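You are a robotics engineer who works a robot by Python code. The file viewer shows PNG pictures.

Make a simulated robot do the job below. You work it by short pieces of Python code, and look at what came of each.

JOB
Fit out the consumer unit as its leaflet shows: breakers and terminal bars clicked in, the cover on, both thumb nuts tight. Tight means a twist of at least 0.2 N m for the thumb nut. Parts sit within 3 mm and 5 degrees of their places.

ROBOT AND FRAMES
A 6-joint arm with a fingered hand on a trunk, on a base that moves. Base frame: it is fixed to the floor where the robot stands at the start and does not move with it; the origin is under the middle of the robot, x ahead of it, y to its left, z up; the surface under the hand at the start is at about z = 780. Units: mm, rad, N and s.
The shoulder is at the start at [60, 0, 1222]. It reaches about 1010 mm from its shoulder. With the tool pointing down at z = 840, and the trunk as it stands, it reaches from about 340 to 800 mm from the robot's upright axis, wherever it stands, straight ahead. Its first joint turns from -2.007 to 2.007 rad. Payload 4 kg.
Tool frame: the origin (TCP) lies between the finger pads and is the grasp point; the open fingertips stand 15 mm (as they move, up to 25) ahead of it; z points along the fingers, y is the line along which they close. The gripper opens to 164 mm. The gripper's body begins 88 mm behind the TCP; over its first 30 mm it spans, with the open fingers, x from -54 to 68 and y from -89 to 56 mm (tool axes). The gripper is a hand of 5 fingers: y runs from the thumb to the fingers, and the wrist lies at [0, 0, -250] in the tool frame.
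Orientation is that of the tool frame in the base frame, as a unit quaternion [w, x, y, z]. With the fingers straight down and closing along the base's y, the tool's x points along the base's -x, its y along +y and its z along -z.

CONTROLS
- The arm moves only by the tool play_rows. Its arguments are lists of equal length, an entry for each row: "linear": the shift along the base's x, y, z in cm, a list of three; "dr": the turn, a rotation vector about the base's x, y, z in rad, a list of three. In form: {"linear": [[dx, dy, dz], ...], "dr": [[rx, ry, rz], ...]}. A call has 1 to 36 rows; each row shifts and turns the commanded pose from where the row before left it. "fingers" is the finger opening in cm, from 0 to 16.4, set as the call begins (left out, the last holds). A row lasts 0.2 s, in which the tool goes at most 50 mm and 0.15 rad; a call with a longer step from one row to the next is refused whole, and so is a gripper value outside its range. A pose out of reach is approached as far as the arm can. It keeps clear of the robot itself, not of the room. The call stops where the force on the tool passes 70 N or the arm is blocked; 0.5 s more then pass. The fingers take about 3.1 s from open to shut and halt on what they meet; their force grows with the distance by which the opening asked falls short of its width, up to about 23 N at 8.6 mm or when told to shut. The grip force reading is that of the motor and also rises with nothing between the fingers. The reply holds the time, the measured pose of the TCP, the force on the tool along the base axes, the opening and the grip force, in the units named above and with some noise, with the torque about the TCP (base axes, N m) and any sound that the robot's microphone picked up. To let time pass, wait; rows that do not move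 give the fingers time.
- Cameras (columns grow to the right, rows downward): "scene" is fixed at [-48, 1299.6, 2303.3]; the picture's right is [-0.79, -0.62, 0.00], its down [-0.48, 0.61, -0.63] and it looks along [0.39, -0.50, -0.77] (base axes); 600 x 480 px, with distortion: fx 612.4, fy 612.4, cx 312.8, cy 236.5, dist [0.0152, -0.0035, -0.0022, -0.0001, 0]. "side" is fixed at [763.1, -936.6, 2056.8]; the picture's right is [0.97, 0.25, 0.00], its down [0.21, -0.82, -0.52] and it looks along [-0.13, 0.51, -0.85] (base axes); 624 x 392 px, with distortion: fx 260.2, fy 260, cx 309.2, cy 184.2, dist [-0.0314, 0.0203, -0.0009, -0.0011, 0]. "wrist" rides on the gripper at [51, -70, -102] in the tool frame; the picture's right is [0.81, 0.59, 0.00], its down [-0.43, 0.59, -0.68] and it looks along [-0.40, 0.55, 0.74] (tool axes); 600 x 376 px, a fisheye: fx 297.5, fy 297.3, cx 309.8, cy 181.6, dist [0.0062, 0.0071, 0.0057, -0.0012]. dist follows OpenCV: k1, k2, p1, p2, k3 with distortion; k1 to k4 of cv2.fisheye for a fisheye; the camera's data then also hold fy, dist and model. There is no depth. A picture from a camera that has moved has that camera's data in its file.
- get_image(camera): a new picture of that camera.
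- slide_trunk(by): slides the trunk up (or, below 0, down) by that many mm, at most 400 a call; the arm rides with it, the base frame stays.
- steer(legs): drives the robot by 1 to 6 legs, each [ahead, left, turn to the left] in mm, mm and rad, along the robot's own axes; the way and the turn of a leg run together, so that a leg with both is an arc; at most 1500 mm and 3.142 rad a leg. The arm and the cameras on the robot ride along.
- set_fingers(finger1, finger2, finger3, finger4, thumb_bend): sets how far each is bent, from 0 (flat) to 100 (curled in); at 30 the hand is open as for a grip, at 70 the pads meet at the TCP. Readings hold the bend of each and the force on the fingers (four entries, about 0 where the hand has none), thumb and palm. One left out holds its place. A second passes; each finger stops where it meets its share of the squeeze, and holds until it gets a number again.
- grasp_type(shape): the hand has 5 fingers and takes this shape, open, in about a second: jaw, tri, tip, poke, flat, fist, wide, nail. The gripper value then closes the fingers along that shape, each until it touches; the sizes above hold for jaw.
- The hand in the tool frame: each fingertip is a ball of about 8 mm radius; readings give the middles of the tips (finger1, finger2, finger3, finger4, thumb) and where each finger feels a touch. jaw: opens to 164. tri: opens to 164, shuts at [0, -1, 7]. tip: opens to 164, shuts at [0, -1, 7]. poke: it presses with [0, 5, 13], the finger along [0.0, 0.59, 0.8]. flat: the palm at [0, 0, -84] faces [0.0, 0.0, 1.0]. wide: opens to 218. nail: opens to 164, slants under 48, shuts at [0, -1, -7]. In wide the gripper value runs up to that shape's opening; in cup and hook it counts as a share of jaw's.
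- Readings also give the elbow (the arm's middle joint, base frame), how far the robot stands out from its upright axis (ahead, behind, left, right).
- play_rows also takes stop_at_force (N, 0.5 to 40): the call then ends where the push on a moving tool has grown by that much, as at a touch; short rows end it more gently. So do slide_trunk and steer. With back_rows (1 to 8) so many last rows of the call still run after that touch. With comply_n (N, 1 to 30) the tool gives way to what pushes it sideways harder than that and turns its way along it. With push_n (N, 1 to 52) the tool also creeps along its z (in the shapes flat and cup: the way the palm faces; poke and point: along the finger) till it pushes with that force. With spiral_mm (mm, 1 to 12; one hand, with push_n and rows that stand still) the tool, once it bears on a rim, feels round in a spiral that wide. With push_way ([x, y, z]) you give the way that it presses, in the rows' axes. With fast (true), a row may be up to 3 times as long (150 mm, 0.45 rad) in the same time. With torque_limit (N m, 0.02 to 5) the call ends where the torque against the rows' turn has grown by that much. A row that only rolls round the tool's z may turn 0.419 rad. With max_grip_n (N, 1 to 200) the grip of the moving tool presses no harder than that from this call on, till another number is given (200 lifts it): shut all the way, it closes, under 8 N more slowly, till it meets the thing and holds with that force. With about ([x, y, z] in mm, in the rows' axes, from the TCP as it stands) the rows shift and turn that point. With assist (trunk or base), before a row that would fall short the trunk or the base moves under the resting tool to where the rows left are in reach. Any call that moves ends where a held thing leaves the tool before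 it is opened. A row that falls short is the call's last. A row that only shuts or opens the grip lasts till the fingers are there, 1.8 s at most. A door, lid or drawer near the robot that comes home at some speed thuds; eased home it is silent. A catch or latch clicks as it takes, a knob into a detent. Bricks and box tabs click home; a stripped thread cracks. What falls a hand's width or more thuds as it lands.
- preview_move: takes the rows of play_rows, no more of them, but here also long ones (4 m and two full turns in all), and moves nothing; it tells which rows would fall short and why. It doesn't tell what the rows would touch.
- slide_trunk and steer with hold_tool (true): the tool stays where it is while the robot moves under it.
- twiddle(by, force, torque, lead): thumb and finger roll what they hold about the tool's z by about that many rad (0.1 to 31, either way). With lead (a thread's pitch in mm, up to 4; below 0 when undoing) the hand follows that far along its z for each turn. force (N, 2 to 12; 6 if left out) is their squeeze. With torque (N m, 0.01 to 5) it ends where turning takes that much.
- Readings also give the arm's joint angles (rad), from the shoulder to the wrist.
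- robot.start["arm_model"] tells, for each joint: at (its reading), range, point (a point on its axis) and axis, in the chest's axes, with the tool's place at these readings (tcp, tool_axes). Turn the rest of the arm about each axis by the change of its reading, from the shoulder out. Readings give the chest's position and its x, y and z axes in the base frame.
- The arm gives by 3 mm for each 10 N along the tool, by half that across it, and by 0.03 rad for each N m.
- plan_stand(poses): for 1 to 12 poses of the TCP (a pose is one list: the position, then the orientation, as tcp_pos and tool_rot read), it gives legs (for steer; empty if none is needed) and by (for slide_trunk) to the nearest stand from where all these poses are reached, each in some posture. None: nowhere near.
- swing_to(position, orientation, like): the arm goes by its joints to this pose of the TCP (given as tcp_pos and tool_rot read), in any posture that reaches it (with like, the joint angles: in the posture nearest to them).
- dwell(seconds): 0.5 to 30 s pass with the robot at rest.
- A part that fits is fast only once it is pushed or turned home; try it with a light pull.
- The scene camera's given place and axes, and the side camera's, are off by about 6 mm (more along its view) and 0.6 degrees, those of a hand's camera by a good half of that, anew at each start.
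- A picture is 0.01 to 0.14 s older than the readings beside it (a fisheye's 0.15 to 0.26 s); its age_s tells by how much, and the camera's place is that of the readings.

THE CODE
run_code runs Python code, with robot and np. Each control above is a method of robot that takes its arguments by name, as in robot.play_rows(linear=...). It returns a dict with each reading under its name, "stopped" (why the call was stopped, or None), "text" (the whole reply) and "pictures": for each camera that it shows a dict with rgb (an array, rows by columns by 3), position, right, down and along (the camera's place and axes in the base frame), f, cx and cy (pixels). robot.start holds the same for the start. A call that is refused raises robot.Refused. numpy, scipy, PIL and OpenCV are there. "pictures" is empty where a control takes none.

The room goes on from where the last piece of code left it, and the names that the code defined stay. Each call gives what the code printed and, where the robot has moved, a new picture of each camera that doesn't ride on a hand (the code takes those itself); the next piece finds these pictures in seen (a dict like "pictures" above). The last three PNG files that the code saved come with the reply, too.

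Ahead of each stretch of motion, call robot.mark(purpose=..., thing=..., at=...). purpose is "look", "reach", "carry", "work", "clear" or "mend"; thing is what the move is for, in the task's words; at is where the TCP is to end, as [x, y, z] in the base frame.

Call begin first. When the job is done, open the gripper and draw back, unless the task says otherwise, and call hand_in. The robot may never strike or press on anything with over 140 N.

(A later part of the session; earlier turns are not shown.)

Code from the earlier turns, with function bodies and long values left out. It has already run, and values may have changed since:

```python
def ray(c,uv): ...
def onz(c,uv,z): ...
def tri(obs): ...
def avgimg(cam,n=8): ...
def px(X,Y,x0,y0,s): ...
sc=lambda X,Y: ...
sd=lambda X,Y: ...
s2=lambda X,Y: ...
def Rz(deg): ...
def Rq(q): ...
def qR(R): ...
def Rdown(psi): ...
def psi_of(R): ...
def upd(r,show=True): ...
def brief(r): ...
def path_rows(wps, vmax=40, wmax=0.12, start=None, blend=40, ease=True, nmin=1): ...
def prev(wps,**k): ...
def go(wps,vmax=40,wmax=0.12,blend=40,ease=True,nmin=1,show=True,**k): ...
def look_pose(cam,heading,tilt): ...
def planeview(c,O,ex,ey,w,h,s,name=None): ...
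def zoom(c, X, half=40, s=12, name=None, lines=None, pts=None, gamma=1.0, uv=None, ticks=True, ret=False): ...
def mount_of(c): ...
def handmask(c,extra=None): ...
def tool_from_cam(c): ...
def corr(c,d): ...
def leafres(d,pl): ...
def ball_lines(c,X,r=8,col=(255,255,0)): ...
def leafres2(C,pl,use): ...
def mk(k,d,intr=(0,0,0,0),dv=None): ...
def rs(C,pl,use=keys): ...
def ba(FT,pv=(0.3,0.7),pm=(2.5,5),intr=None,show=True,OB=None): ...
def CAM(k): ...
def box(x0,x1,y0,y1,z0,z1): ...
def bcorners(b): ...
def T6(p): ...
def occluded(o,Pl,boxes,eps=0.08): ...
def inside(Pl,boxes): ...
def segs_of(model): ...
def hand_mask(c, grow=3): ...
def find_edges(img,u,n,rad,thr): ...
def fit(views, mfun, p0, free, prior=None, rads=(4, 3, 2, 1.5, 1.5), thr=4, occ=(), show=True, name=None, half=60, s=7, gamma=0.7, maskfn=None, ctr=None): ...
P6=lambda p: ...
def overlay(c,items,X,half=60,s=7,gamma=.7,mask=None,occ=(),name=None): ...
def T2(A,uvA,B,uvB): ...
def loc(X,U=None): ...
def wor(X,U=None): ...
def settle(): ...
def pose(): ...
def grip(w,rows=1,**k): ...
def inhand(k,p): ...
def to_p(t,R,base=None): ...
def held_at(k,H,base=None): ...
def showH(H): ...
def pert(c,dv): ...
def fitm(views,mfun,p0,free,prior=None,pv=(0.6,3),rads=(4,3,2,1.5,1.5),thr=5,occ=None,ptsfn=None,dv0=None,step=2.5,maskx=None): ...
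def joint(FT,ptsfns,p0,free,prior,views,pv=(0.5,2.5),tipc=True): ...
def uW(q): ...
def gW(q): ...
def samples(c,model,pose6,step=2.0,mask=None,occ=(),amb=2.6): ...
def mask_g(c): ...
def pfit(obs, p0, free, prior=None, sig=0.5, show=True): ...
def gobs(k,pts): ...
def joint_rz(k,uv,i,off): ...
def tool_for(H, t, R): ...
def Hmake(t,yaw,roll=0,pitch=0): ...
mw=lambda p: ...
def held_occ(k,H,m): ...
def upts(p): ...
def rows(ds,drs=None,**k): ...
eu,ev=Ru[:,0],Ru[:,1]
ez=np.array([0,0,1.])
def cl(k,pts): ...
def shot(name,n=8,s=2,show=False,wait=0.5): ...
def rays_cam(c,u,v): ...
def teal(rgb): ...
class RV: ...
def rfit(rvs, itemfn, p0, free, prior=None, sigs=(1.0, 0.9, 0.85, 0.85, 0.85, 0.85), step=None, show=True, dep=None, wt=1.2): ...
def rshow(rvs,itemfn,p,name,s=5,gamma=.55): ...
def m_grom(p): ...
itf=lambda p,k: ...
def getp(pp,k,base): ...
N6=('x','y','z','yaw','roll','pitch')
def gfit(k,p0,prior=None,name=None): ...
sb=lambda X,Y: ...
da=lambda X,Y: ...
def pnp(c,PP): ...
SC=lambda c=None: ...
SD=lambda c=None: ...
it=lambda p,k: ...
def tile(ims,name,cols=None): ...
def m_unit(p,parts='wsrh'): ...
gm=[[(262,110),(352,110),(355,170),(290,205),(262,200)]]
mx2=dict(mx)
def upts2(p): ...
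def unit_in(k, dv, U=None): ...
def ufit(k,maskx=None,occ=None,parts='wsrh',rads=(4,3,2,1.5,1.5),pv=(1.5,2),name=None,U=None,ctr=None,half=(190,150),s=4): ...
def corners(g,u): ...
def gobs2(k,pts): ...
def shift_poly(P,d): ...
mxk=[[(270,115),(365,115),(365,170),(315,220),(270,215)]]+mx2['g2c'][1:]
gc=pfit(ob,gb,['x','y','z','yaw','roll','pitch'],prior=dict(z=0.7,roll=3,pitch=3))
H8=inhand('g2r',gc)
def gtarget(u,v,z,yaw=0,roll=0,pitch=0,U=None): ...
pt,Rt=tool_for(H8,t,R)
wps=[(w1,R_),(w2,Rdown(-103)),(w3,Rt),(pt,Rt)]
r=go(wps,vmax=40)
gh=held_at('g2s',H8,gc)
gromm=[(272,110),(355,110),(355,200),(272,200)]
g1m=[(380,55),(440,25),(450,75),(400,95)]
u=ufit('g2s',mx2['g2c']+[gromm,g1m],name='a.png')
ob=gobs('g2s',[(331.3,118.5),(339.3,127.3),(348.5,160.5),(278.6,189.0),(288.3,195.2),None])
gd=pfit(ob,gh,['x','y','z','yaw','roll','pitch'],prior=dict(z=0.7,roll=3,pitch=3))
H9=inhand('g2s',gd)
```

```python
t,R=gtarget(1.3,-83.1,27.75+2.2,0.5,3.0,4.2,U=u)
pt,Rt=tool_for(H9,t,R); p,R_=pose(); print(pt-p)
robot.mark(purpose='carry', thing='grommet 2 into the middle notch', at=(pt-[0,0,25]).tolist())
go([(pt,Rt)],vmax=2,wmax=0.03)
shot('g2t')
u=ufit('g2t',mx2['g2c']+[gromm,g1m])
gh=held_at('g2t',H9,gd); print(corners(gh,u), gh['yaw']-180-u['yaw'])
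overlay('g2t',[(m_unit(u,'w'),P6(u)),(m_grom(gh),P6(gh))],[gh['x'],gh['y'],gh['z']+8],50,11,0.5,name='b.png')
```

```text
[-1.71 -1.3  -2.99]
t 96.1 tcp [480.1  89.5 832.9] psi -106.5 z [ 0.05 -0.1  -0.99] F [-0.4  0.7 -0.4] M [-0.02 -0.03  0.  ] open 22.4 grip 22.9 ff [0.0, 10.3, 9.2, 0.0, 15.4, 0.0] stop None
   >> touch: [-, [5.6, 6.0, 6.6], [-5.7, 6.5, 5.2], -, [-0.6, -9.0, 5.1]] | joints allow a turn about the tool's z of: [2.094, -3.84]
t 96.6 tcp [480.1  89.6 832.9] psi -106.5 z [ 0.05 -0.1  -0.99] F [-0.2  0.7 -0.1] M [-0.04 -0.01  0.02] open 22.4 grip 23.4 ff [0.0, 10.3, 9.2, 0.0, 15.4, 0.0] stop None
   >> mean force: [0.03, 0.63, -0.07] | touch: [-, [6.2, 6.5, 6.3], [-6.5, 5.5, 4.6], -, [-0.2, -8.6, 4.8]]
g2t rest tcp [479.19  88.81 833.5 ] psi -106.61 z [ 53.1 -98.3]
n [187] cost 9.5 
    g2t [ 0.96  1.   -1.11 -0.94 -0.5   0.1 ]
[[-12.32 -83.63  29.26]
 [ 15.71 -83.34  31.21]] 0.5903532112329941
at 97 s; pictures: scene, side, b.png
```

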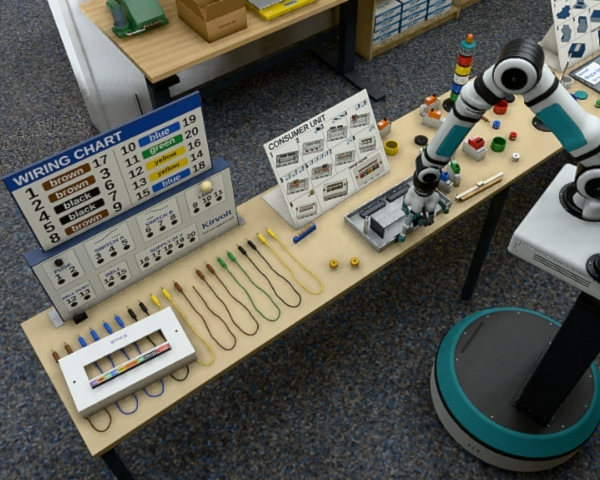

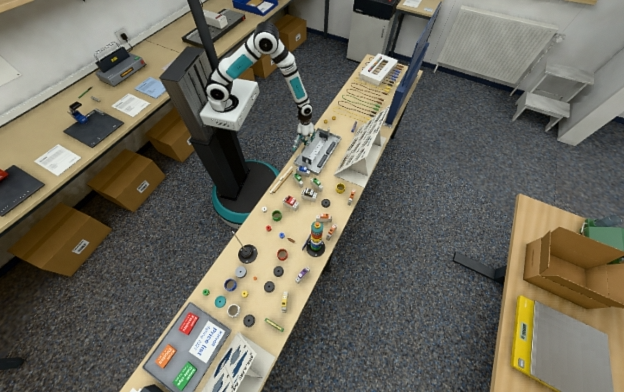

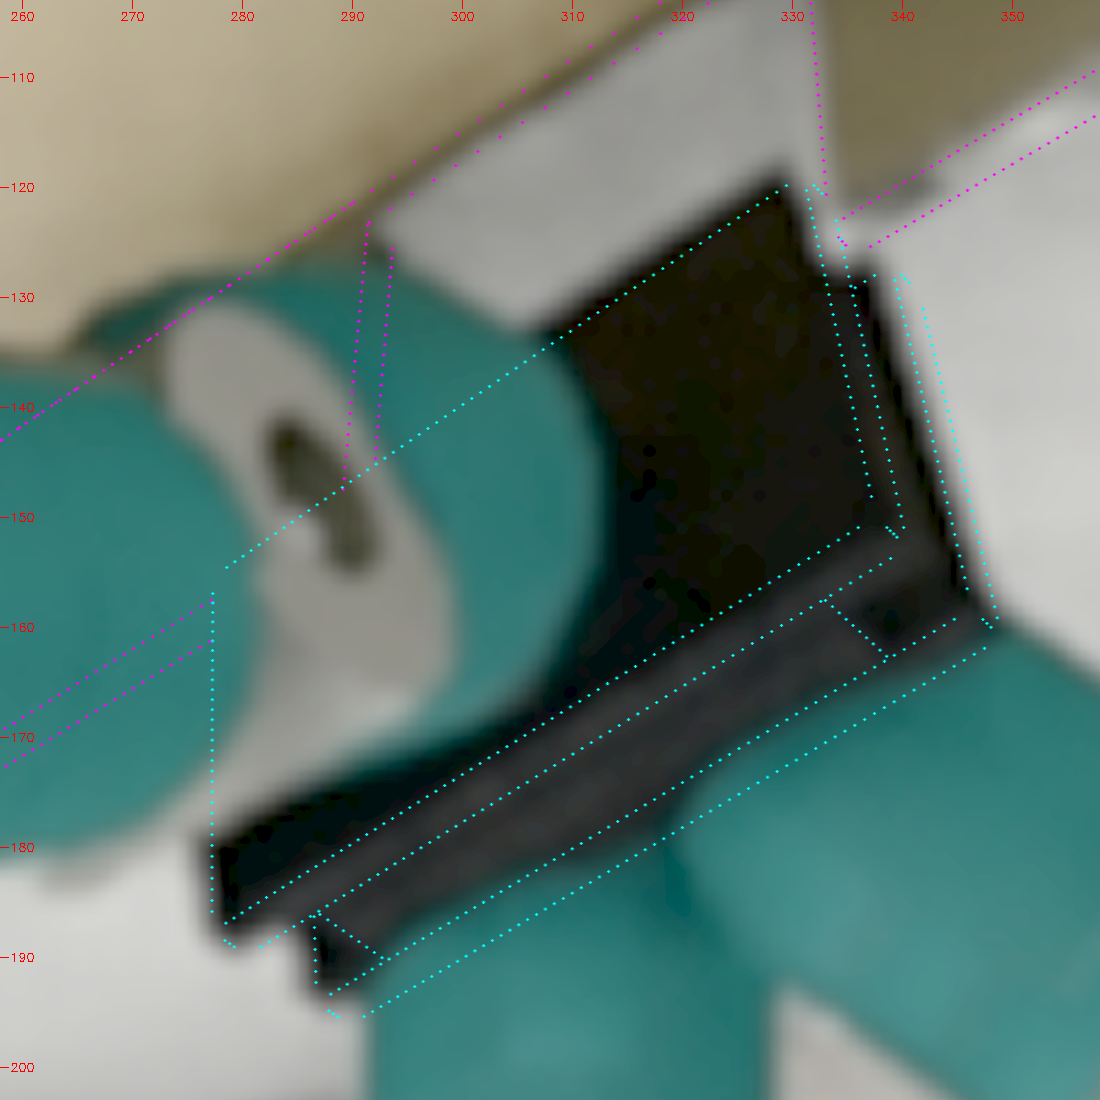

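```python
ob=gobs('g2t',[(329.2,117.2),(337.2,126.0),(347.8,160.5),(278.6,190.0),(287.5,195.0),None])
ge=pfit(ob,gh,['x','y','z','yaw','roll','pitch'],prior=dict(z=0.7,roll=3,pitch=3))
H10=inhand('g2t',ge); showH(H10)
print(corners(ge,u), 'yaw err',ge['yaw']-180-u['yaw'])
```

```text
pfit x=477.04(0.36) y=87.44(0.41) z=811.22(0.45) yaw=76.16(0.90) roll=6.59(1.08) pitch=4.09(0.85) res [-0.4, 0.7, -0.4, -0.4, 0.7, 0.4, -1.7, -1.6, 1.8, 0.9]
in hand t [-0.18 -3.43 22.15] rot(deg) [-176.92   10.9    -0.67]
[[-11.89 -84.94  29.22]
 [ 16.14 -84.75  31.2 ]] yaw err 0.3891302305241453
at 97 s; pictures: none, as the robot has not moved
```

```python
rows([-0.6*eu+1.9*ev, -1.3*ez, -1.3*ez],stop_at_force=2.5)
shot('g2u')
u=ufit('g2u',mx2['g2c']+[gromm,g1m])
gh=held_at('g2u',H10,ge); print(corners(gh,u), gh['yaw']-180-u['yaw'])
overlay('g2u',[(m_unit(u,'w'),P6(u)),(m_grom(gh),P6(gh))],[gh['x'],gh['y'],gh['z']+8],50,11,0.5,name='b.png')
```

```text
t 97.5 tcp [481.8  90.2 831. ] psi -106.5 z [ 0.05 -0.1  -0.99] F [-0.1  0.6  0.1] M [-0.03  0.   -0.02] open 22.4 grip 23.0 ff [0.1, 10.2, 9.2, 0.1, 15.4, 0.0] stop None
   >> touch: [-, [6.1, 5.6, 5.1], [-5.8, 6.1, 4.1], -, [0.2, -9.1, 4.2]] | joints allow a turn about the tool's z of: [2.094, -3.84]
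t 98.0 tcp [482.   90.4 831.1] psi -106.5 z [ 0.05 -0.1  -0.99] F [ 0.6 -1.3  0.5] M [0.02 0.01 0.02] open 22.4 grip 23.1 ff [0.0, 10.2, 9.1, 0.0, 15.2, 0.0] stop None
   >> mean force: [-0.31, 0.17, 0.13] | touch: [-, [6.0, 7.1, 5.9], [-6.3, 5.5, 5.6], -, [-0.3, -8.5, 5.0]]
g2u rest tcp [480.93  88.98 831.4 ] psi -106.49 z [ 51.  -98.6]
n [172] cost 8.4 
    g2u [ 0.7   1.35 -0.79 -0.96 -0.5  -0.09]
[[-12.73 -83.71  27.43]
 [ 15.29 -83.46  29.43]] 0.49944414153738137
at 98 s; pictures: scene, side, b.png
```

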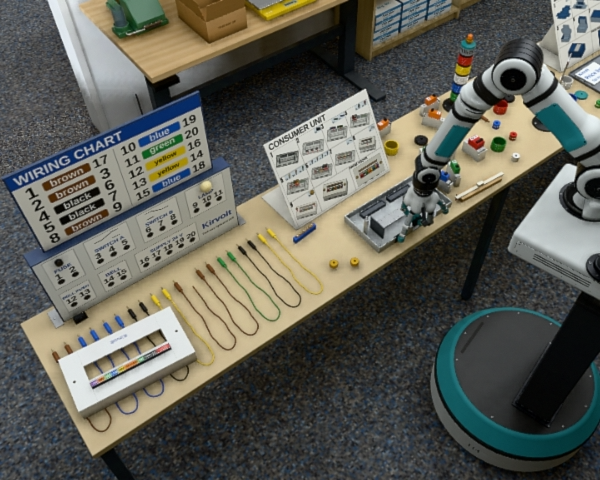

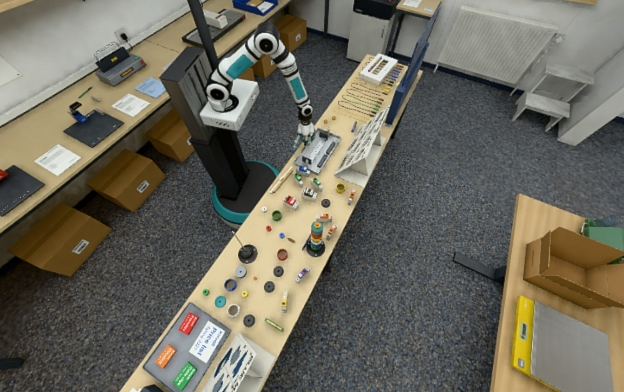

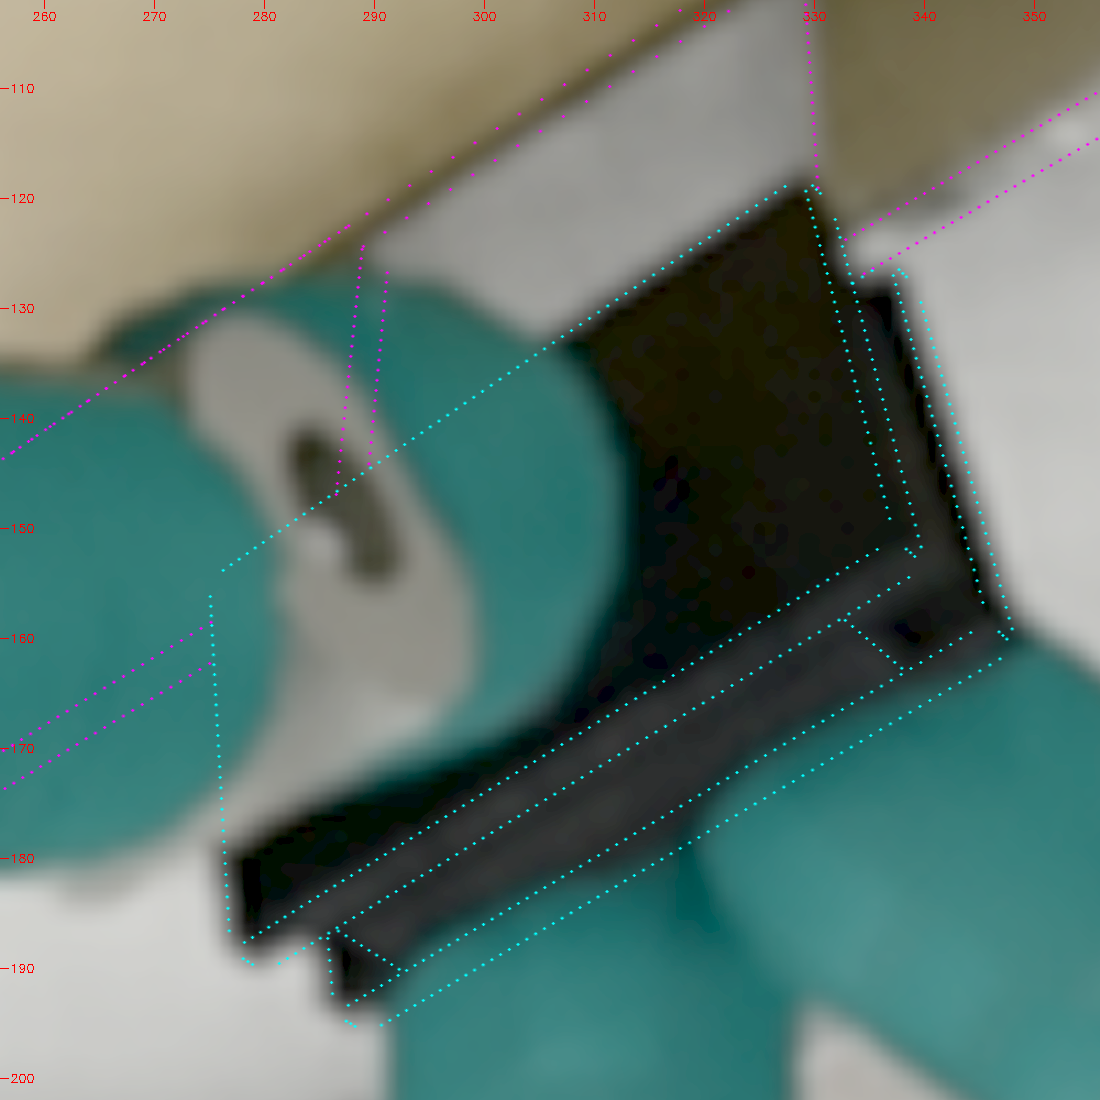

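```python
rows([0.5*ev-1.2*ez, -0.8*eu, -0.8*eu, -0.7*eu],stop_at_force=2.0)
shot('g2v')
u=ufit('g2v',mx2['g2c']+[gromm,g1m])
gh=held_at('g2v',H10,ge); print(corners(gh,u), gh['yaw']-180-u['yaw'])
overlay('g2v',[(m_unit(u,'w'),P6(u)),(m_grom(gh),P6(gh))],[gh['x'],gh['y'],gh['z']+8],50,11,0.5,name='b.png')
```

```text
t 99.2 tcp [483.7  92.  829.2] psi -106.5 z [ 0.05 -0.1  -0.99] F [-0.7  0.4  1.2] M [0.   0.   0.01] open 22.4 grip 22.8 ff [0.0, 9.4, 10.2, 0.0, 16.1, 0.0] stop None
   >> touch: [-, [6.0, 5.9, 5.4], [-6.6, 5.8, 4.7], -, [-0.1, -8.8, 5.5]] | joints allow a turn about the tool's z of: [2.094, -3.84]
t 99.7 tcp [483.8  92.1 829.2] psi -106.4 z [ 0.05 -0.1  -0.99] F [-1.1  0.   0.6] M [0.   0.02 0.02] open 22.4 grip 23.7 ff [0.0, 9.2, 10.2, 0.1, 16.1, 0.1] stop None
   >> mean force: [-0.56, -0.25, 0.24] | touch: [-, [5.8, 5.9, 5.4], [-6.3, 6.1, 5.2], -, [-0.1, -9.1, 4.8]]
g2v rest tcp [482.73  92.08 829.68] psi -106.50 z [ 51.1 -99.6]
n [193] cost 7.3 
    g2v [ 0.29  0.52 -0.55 -0.79  0.1  -0.45]
[[-15.18 -82.94  25.96]
 [ 12.85 -82.72  27.99]] 0.4470346917616581
at 100 s; pictures: scene, side, b.png
```

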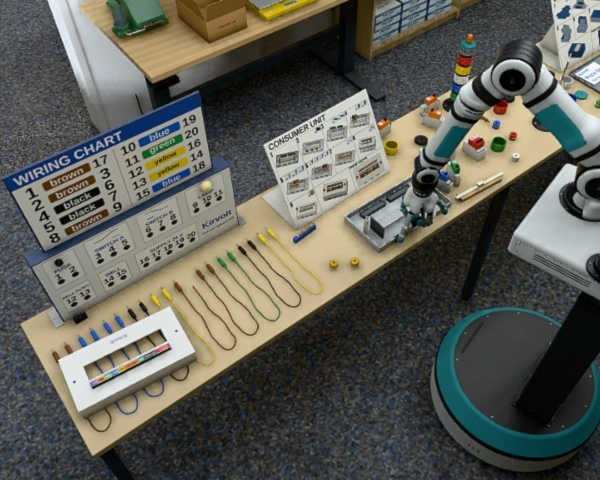

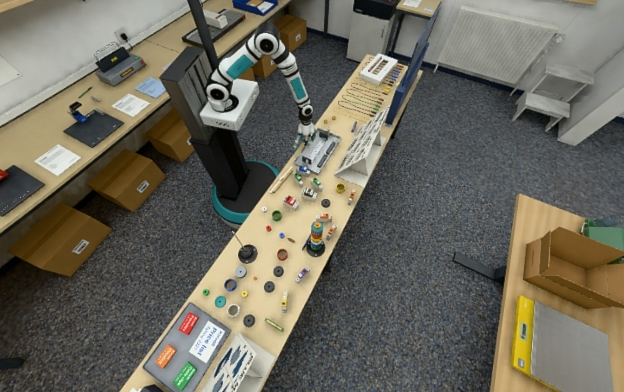

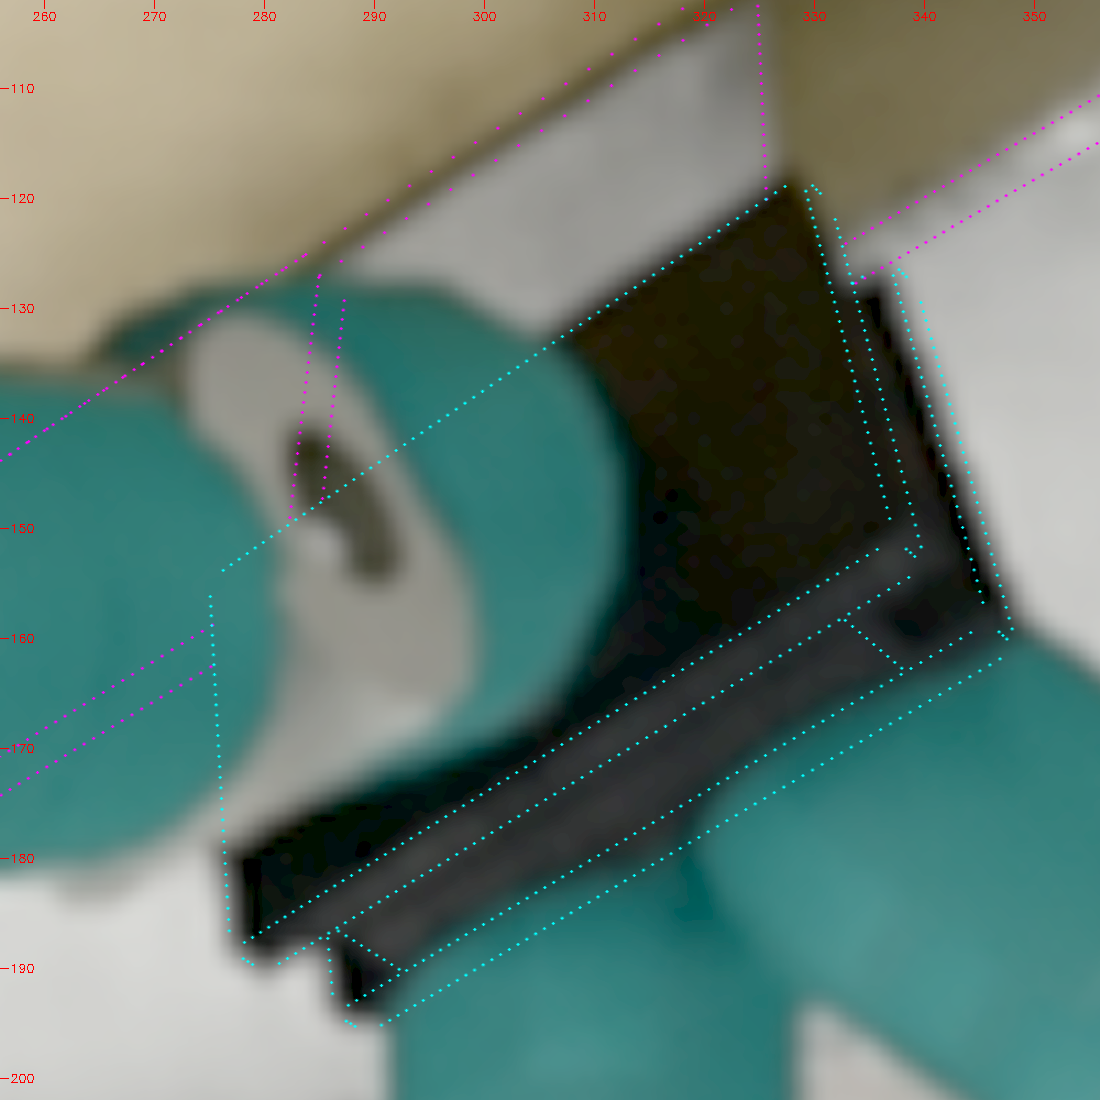

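```python
p,R_=pose(); lp=loc(p,u); print(lp)
Rf=R_.copy()
from scipy.spatial.transform import Rotation as Rot
# undo the sideways tilt (about ev)
ang=np.arctan2(R_[:,2]@eu,-R_[2,2]); print(np.degrees(ang))
tot=np.array([-0.3-lp[0],-83.1-lp[1],0]); print(tot)
ds=[-1.5*ez+0.1*eu,-1.5*ez+0.1*eu]+[-3*ez+(tot[0]-0.2)*eu/3+tot[1]*ev/4]*3+[-3*ez+tot[1]*ev/4]
a=(ev*(np.radians(4.2))/3)
print((Rot.from_rotvec(3*a).as_matrix()@R_)[:,2]@eu)
drs=[[0,0,0]]*2+[a.tolist()]*3+[[0,0,0]]
robot.mark(purpose='work', thing='push grommet 2 home in the middle notch', at=wor([0,-83.1,25],u).tolist())
r=rows(ds,drs,stop_at_force=8)
```

```text
[ -3.05 -81.03  49.24]
4.82351824762669
[ 2.75 -2.07  0.  ]
0.010852282594284175
t 101.0 tcp [483.4  91.5 827.4] psi -106.5 z [ 0.05 -0.08 -0.99] F [-1.5  0.6  0.2] M [0.03 0.04 0.05] open 22.9 grip 22.3 ff [0.1, 10.0, 9.9, 0.1, 17.4, 0.0] stop stopped in row 4: the force on the tool changed by as much as was asked; the commanded pose now lies on the row's line, as far along as the tool got
   >> touch: [-, [6.0, 5.3, 5.0], [-5.0, 5.7, 4.0], -, [-0.3, -8.8, 4.8]] | joints allow a turn about the tool's z of: [2.094, -3.84] | stopped in row 4: the force on the tool changed by as much as was asked; the commanded pose now lies on the row's line, as far along as the tool got
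at 101 s; pictures: scene, side
```

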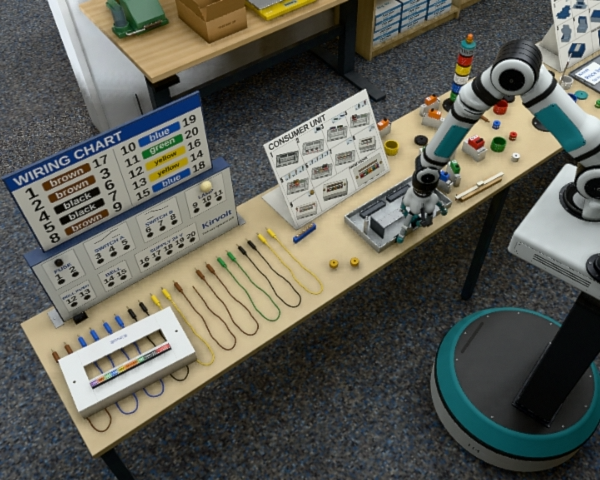

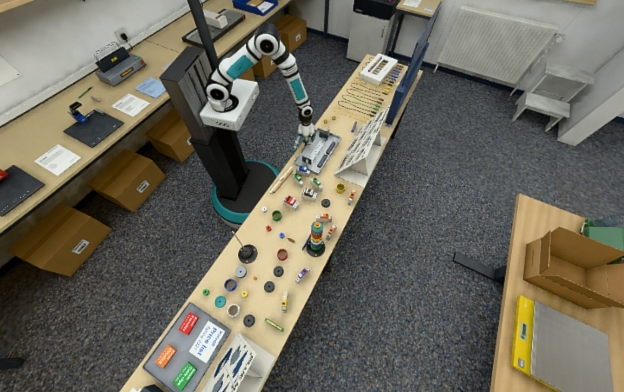

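```python
shot('g2w',wait=0)
u=ufit('g2w',mx2['g2c']+[gromm,g1m])
gh=held_at('g2w',H10,ge); print(corners(gh,u), gh['yaw']-180-u['yaw'])
overlay('g2w',[(m_unit(u,'w'),P6(u)),(m_grom(gh),P6(gh))],[gh['x'],gh['y'],gh['z']+8],50,11,0.5,name='b.png')
```

```text
g2w rest tcp [483.44  90.81 825.28] psi -106.54 z [ 52.9 -80.4]
n [167] cost 3.9 
    g2w [ 0.45  0.75  0.25  0.66 -0.62  0.65]
[[-14.79 -81.74  22.73]
 [ 13.27 -81.45  24.26]] 0.578220227670414
at 101 s; pictures: b.png
```

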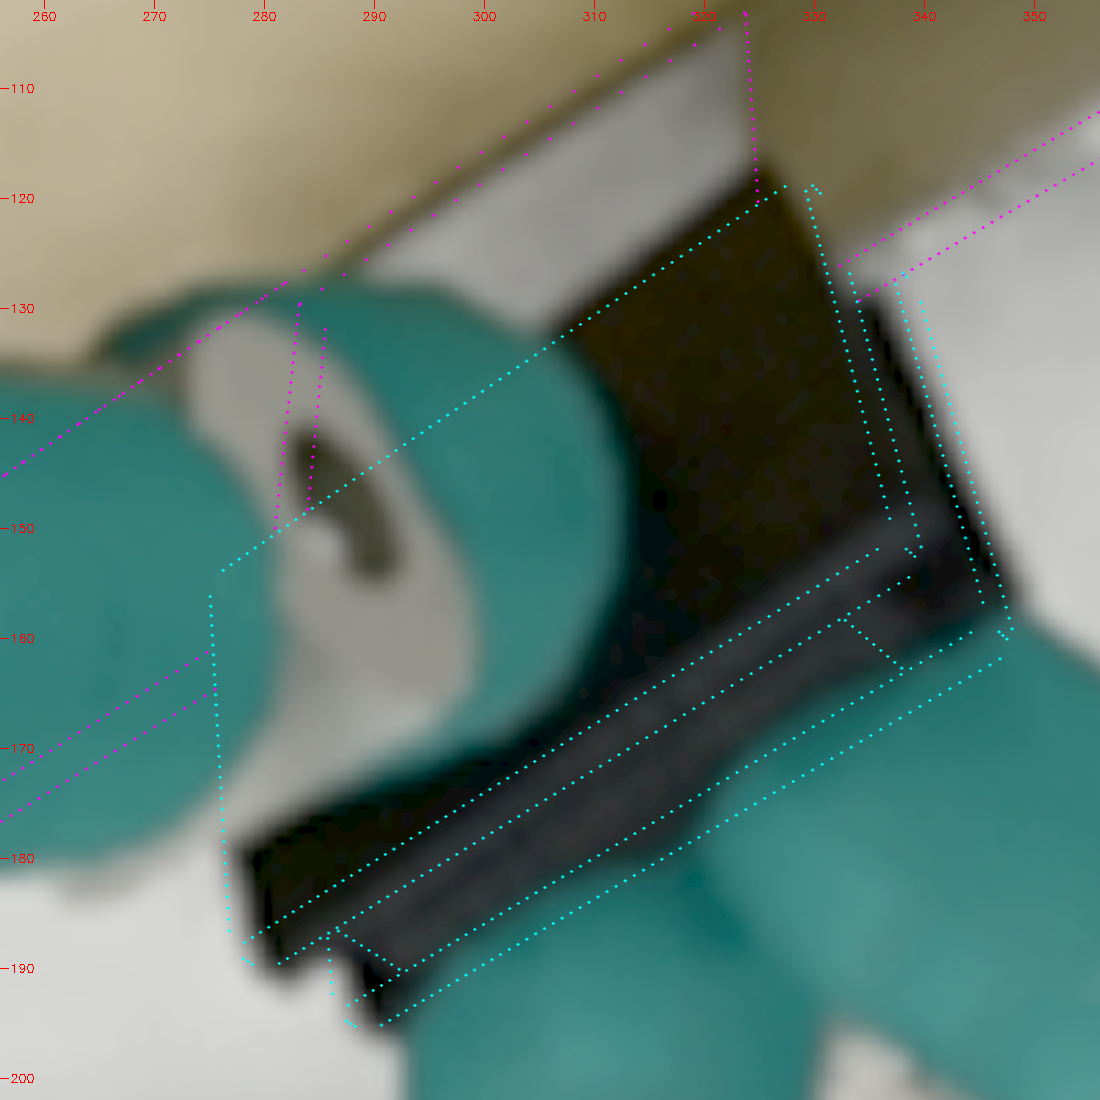

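```python
ob=gobs('g2w',[(325.3,115.8),None,(349.3,157.0),(281.8,191.8),(291,197.5),None])
gf=pfit(ob,gh,['x','y','z','yaw','roll','pitch'],prior=dict(z=1.0,roll=3,pitch=6))
H11=inhand('g2w',gf); showH(H11)
print(corners(gf,u), 'yaw err',gf['yaw']-180-u['yaw'])
overlay('g2w',[(m_unit(u,'w'),P6(u)),(m_grom(gf),P6(gf))],[gh['x'],gh['y'],gh['z']+8],50,11,0.5,name='b.png')
zoom(SD(seen['side']['rgb']) if False else SC(avgimg('scene',8)['rgb']),wor([0,-83,25],u),25,20,'a.png',gamma=0.6)
```

```text
pfit x=479.92(0.49) y=88.60(0.58) z=802.84(0.55) yaw=76.69(1.27) roll=12.58(1.47) pitch=9.06(1.34) res [-0.5, 0.5, 0.7, 0.1, -1.5, -0.5, 1.3, -0.1]
in hand t [-1.74 -4.4  22.32] rot(deg) [-176.14   16.61    5.25]
[[-13.1  -82.84  21.13]
 [ 14.65 -82.39  25.57]] yaw err 0.9369699128400271
Traceback (most recent call last):
  File "code99", line 6, in <module>
    zoom(SD(seen['side']['rgb']) if False else SC(avgimg('scene',8)['rgb']),wor([0,-83,25],u),25,20,'a.png',gamma=0.6)
                                               ~~^^^^^^^^^^^^^^^^^^^^^^^^^^
  File "code51", line 13, in <lambda>
    SC=lambda c=None: pert(c or S0,DS); SD=lambda c=None: pert(c or D0,DD)
                           ^^^^^^^
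ValueError: The truth value of an array with more than one element is ambiguous. Use a.any() or a.all()
at 101 s; pictures: b.png
```

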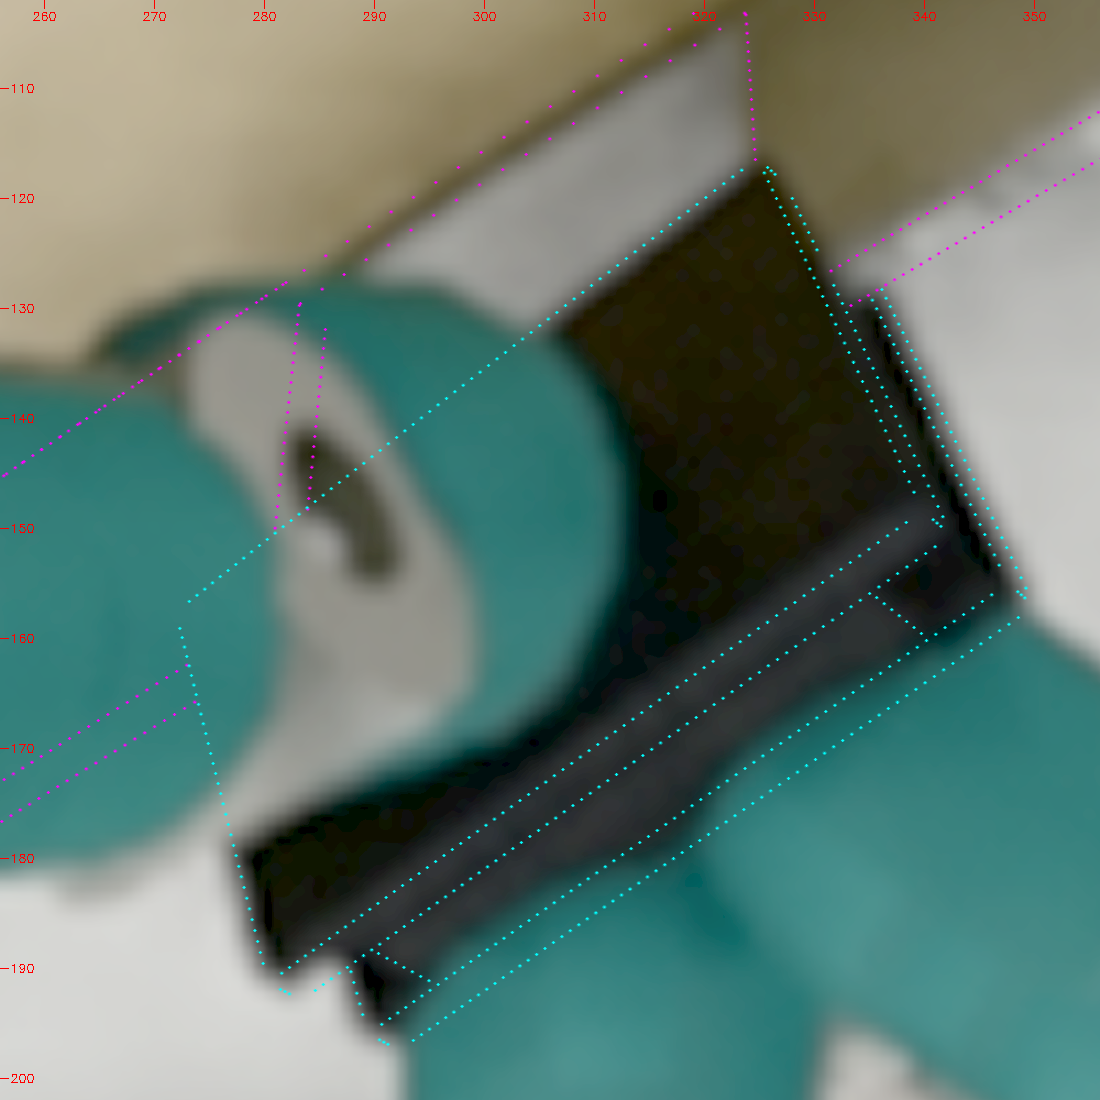

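```python
a=(ev*(np.radians(3.0))/3)
r=rows([0.8*eu-1.1*ev]*3,[a.tolist()]*3,stop_at_force=6)
shot('g2x')
u=ufit('g2x',mx2['g2c']+[gromm,g1m])
gh=held_at('g2x',H11,gf); print(corners(gh,u), gh['yaw']-180-u['yaw'])
overlay('g2x',[(m_unit(u,'w'),P6(u)),(m_grom(gh),P6(gh))],[gh['x'],gh['y'],gh['z']+8],50,11,0.5,name='b.png')
```

```text
t 101.9 tcp [482.6  90.3 827.3] psi -107.1 z [ 0.07 -0.03 -1.  ] F [2.2 3.2 0.4] M [ 0.06 -0.05  0.02] open 23.0 grip 22.7 ff [0.0, 12.2, 10.1, 0.0, 15.3, 0.1] stop None
   >> touch: [-, [4.9, 6.2, 5.2], [-6.9, 6.1, 3.4], -, [0.1, -9.5, 3.6]] | joints allow a turn about the tool's z of: [2.269, -3.665]
t 102.4 tcp [482.6  90.3 827.3] psi -107.1 z [ 0.07 -0.03 -1.  ] F [2.1 2.7 0.9] M [ 0.04 -0.04  0.02] open 23.0 grip 23.4 ff [0.0, 12.2, 10.2, 0.0, 15.3, 0.0] stop None
   >> mean force: [2.3, 2.99, 0.84] | touch: [-, [5.3, 6.3, 5.4], [-6.2, 6.0, 3.9], -, [-0.6, -8.5, 3.8]]
g2x rest tcp [482.11  91.37 827.41] psi -107.09 z [ 68.2 -30.5]
n [165] cost 4.5 
    g2x [ 0.05 -0.15 -0.06 -0.33  0.24 -0.23]
[[-13.63 -84.46  23.46]
 [ 14.31 -84.21  26.41]] 0.5119791670103098
at 102 s; pictures: scene, side, b.png
```

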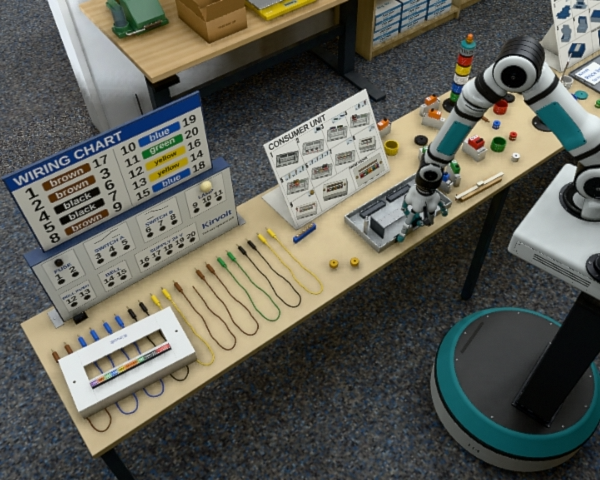

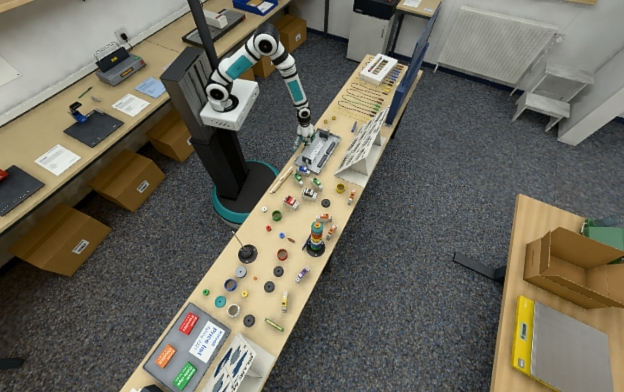

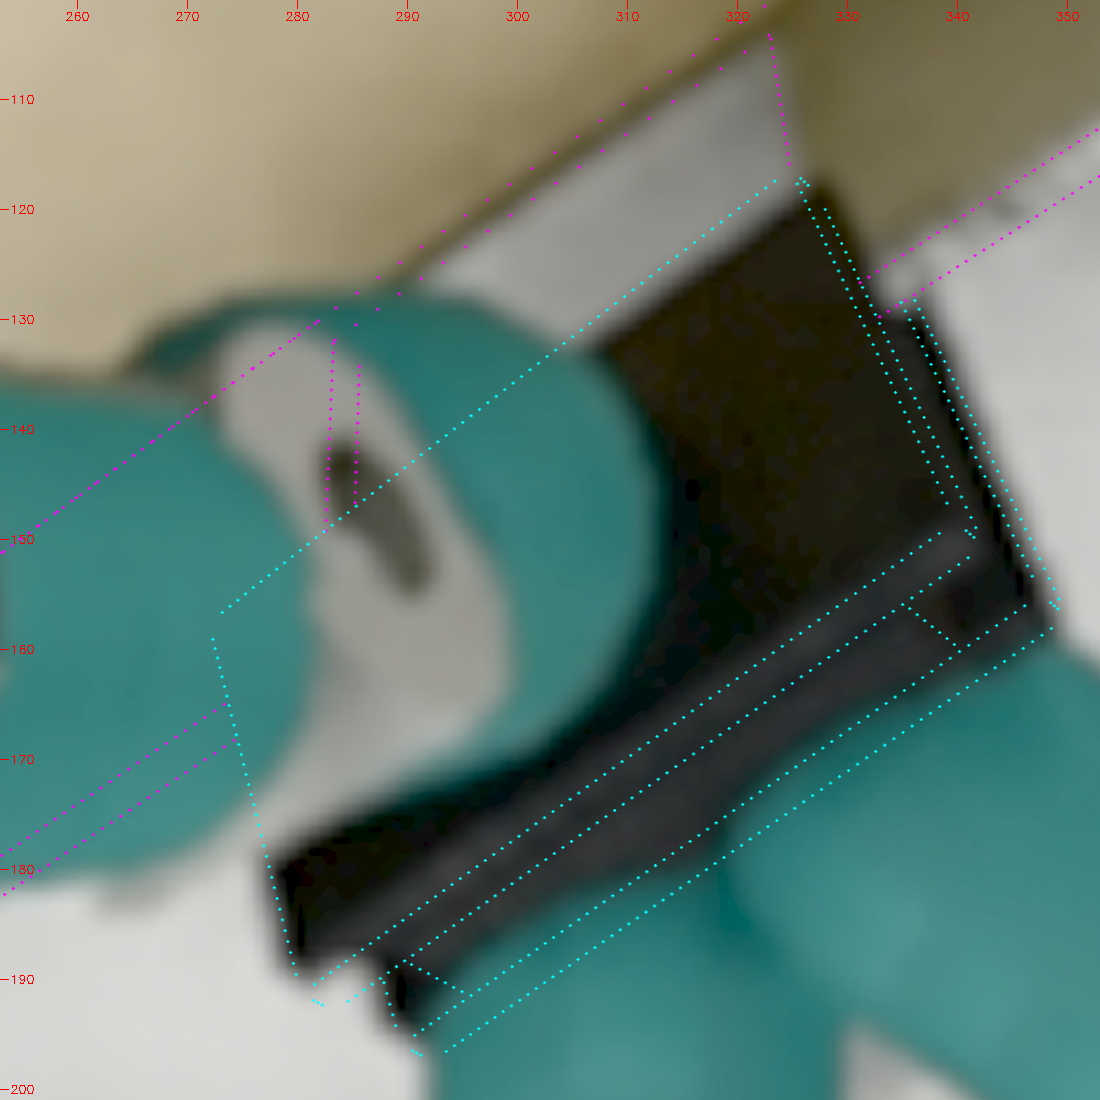

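```python
ob=gobs('g2x',[(327.8,116.8),None,(349,158.5),(280.2,190.5),(289.5,195.8),None])
gg=pfit(ob,gh,['x','y','z','yaw','roll','pitch'],prior=dict(z=1.0,roll=3,pitch=6))
H12=inhand('g2x',gg); showH(H12)
print(corners(gg,u), 'yaw err',gg['yaw']-180-u['yaw']); print(loc(pose()[0],u))
```

```text
pfit x=479.17(0.49) y=90.54(0.55) z=804.23(0.57) yaw=73.78(1.30) roll=12.55(1.54) pitch=4.47(1.35) res [-1.0, 0.2, 1.1, 0.5, -1.1, -0.9, 1.0, 0.2]
in hand t [-1.44 -4.28 22.94] rot(deg) [-178.81   16.81    3.87]
[[-13.94 -83.65  23.23]
 [ 14.06 -84.65  25.42]] yaw err -2.042635677217703
[ -1.46 -81.5   47.51]
at 102 s; pictures: none, as the robot has not moved
```

```python
r=rows([-2*ez+0.15*eu-0.2*ev]*3+[-3*ez+0.2*eu-0.2*ev]*4+[-2*ez]*3,stop_at_force=12)
shot('g2y',wait=0)
u=ufit('g2y',mx2['g2c']+[gromm,g1m])
gh=held_at('g2y',H12,gg); print(corners(gh,u), gh['yaw']-180-u['yaw'])
overlay('g2y',[(m_unit(u,'w'),P6(u)),(m_grom(gh),P6(gh))],[gh['x'],gh['y'],gh['z']+8],50,11,0.5,name='b.png')
```

```text
t 104.7 tcp [480.4  90.6 806.9] psi -107.0 z [ 0.07 -0.02 -1.  ] F [ 3.1 -0.7 11.9] M [ 0.03 -0.14  0.03] open 22.9 grip 22.9 ff [0.0, 16.8, 12.4, 0.0, 18.0, 0.0] stop None
   >> touch: [-, [6.4, 6.5, 6.7], [-5.8, 5.5, 4.9], -, [-0.1, -9.1, 4.2]] | joints allow a turn about the tool's z of: [2.269, -3.84]
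g2y rest tcp [479.87  90.32 806.85] psi -107.03 z [ 71.7 -22.6]
n [250] cost 8.4 
    g2y [ 0.43  0.99  0.57 -0.32 -0.46 -0.12]
[[-13.86 -85.4    3.42]
 [ 14.16 -86.34   5.36]] -1.9157204528701328
at 105 s; pictures: scene, side, b.png
```

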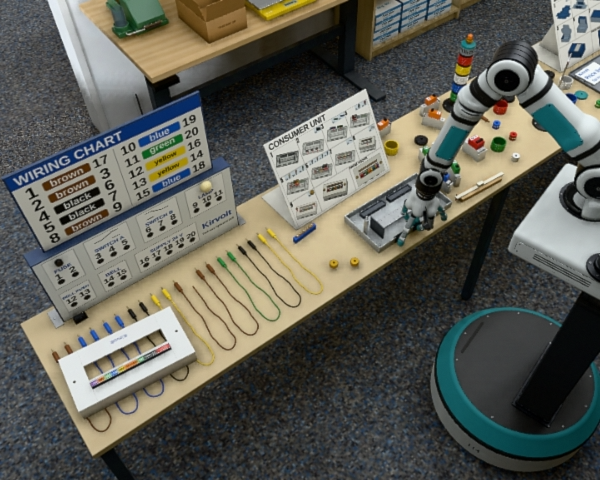

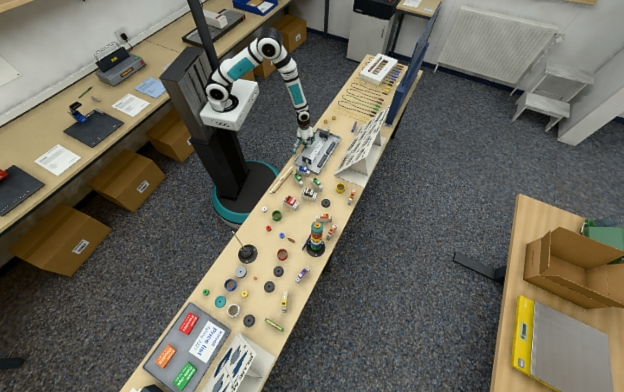

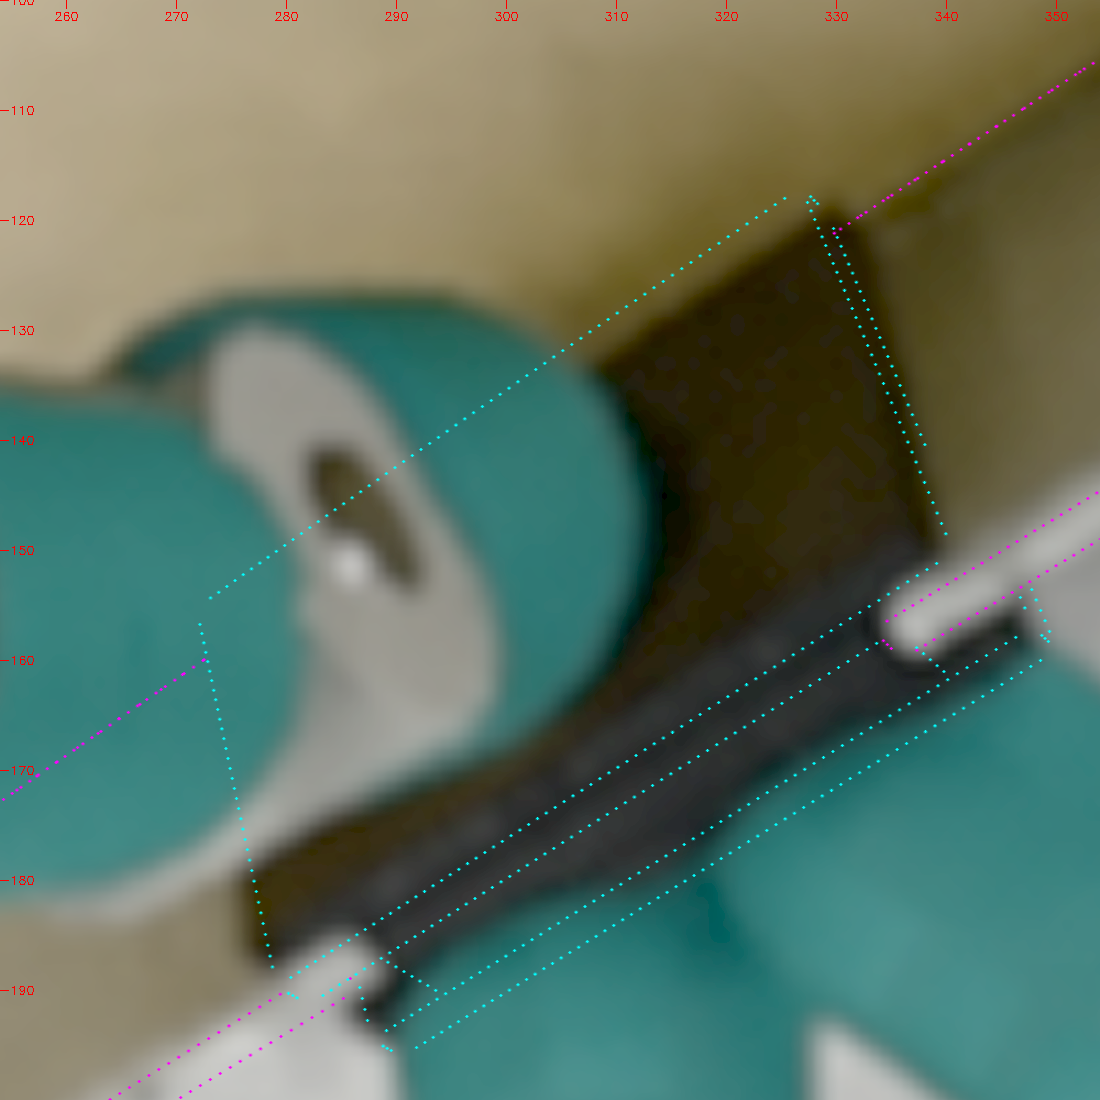

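```python
p,R_=pose()
robot.mark(purpose='clear', thing='grommet 2', at=(p+[0,0,70]).tolist())
rows([[0,0,1.5],[0,0,1.5]],fingers=3.8)
r=go([(p+[0,0,75],Rdown(-104.2))],vmax=30)
shot('g2z',show=True)
S1=avgimg('scene',12); D1=avgimg('side',12)
zoom(SC(S1),[950,950,790],70,9,'a.png',gamma=0.7)
```

```text
t 105.6 tcp [479.6  88.7 807.2] psi -107.0 z [ 0.07 -0.03 -1.  ] F [ 1.7 -0.6  2. ] M [ 0.02 -0.03  0.  ] open 27.6 grip 0.1 ff [0.1, 1.8, 0.6, 0.1, 0.2, 0.1] stop None
   >> touch: [-, [7.2, 6.3, 4.3], [-5.5, 6.2, 5.9], -, -] | joints allow a turn about the tool's z of: [2.269, -3.84]
t 106.9 tcp [477.6  89.9 880.9] psi -104.2 z [-0.01  0.   -1.  ] F [ 0.7  0.4 -0.5] M [-0.03  0.01 -0.03] open 38.3 grip 0.1 ff [0.0, 0.0, 0.1, 0.0, 0.1, 0.0] stop None
   >> joints allow a turn about the tool's z of: [2.443, -3.491]
t 107.4 tcp [477.7  90.2 880.8] psi -104.4 z [-0.01  0.   -1.  ] F [0.2 0.4 1. ] M [0.03 0.   0.03] open 38.3 grip 0.1 ff [0.0, 0.0, 0.1, 0.0, 0.0, 0.0] stop None
   >> mean force: [-0.39, 0.2, -0.18]
g2z rest tcp [478.    90.34 879.64] psi -104.25 z [-4.3 -1.1]
a.png origin (43, 262) scale 9
at 107 s; pictures: scene, side, g2z.png, a.png
```

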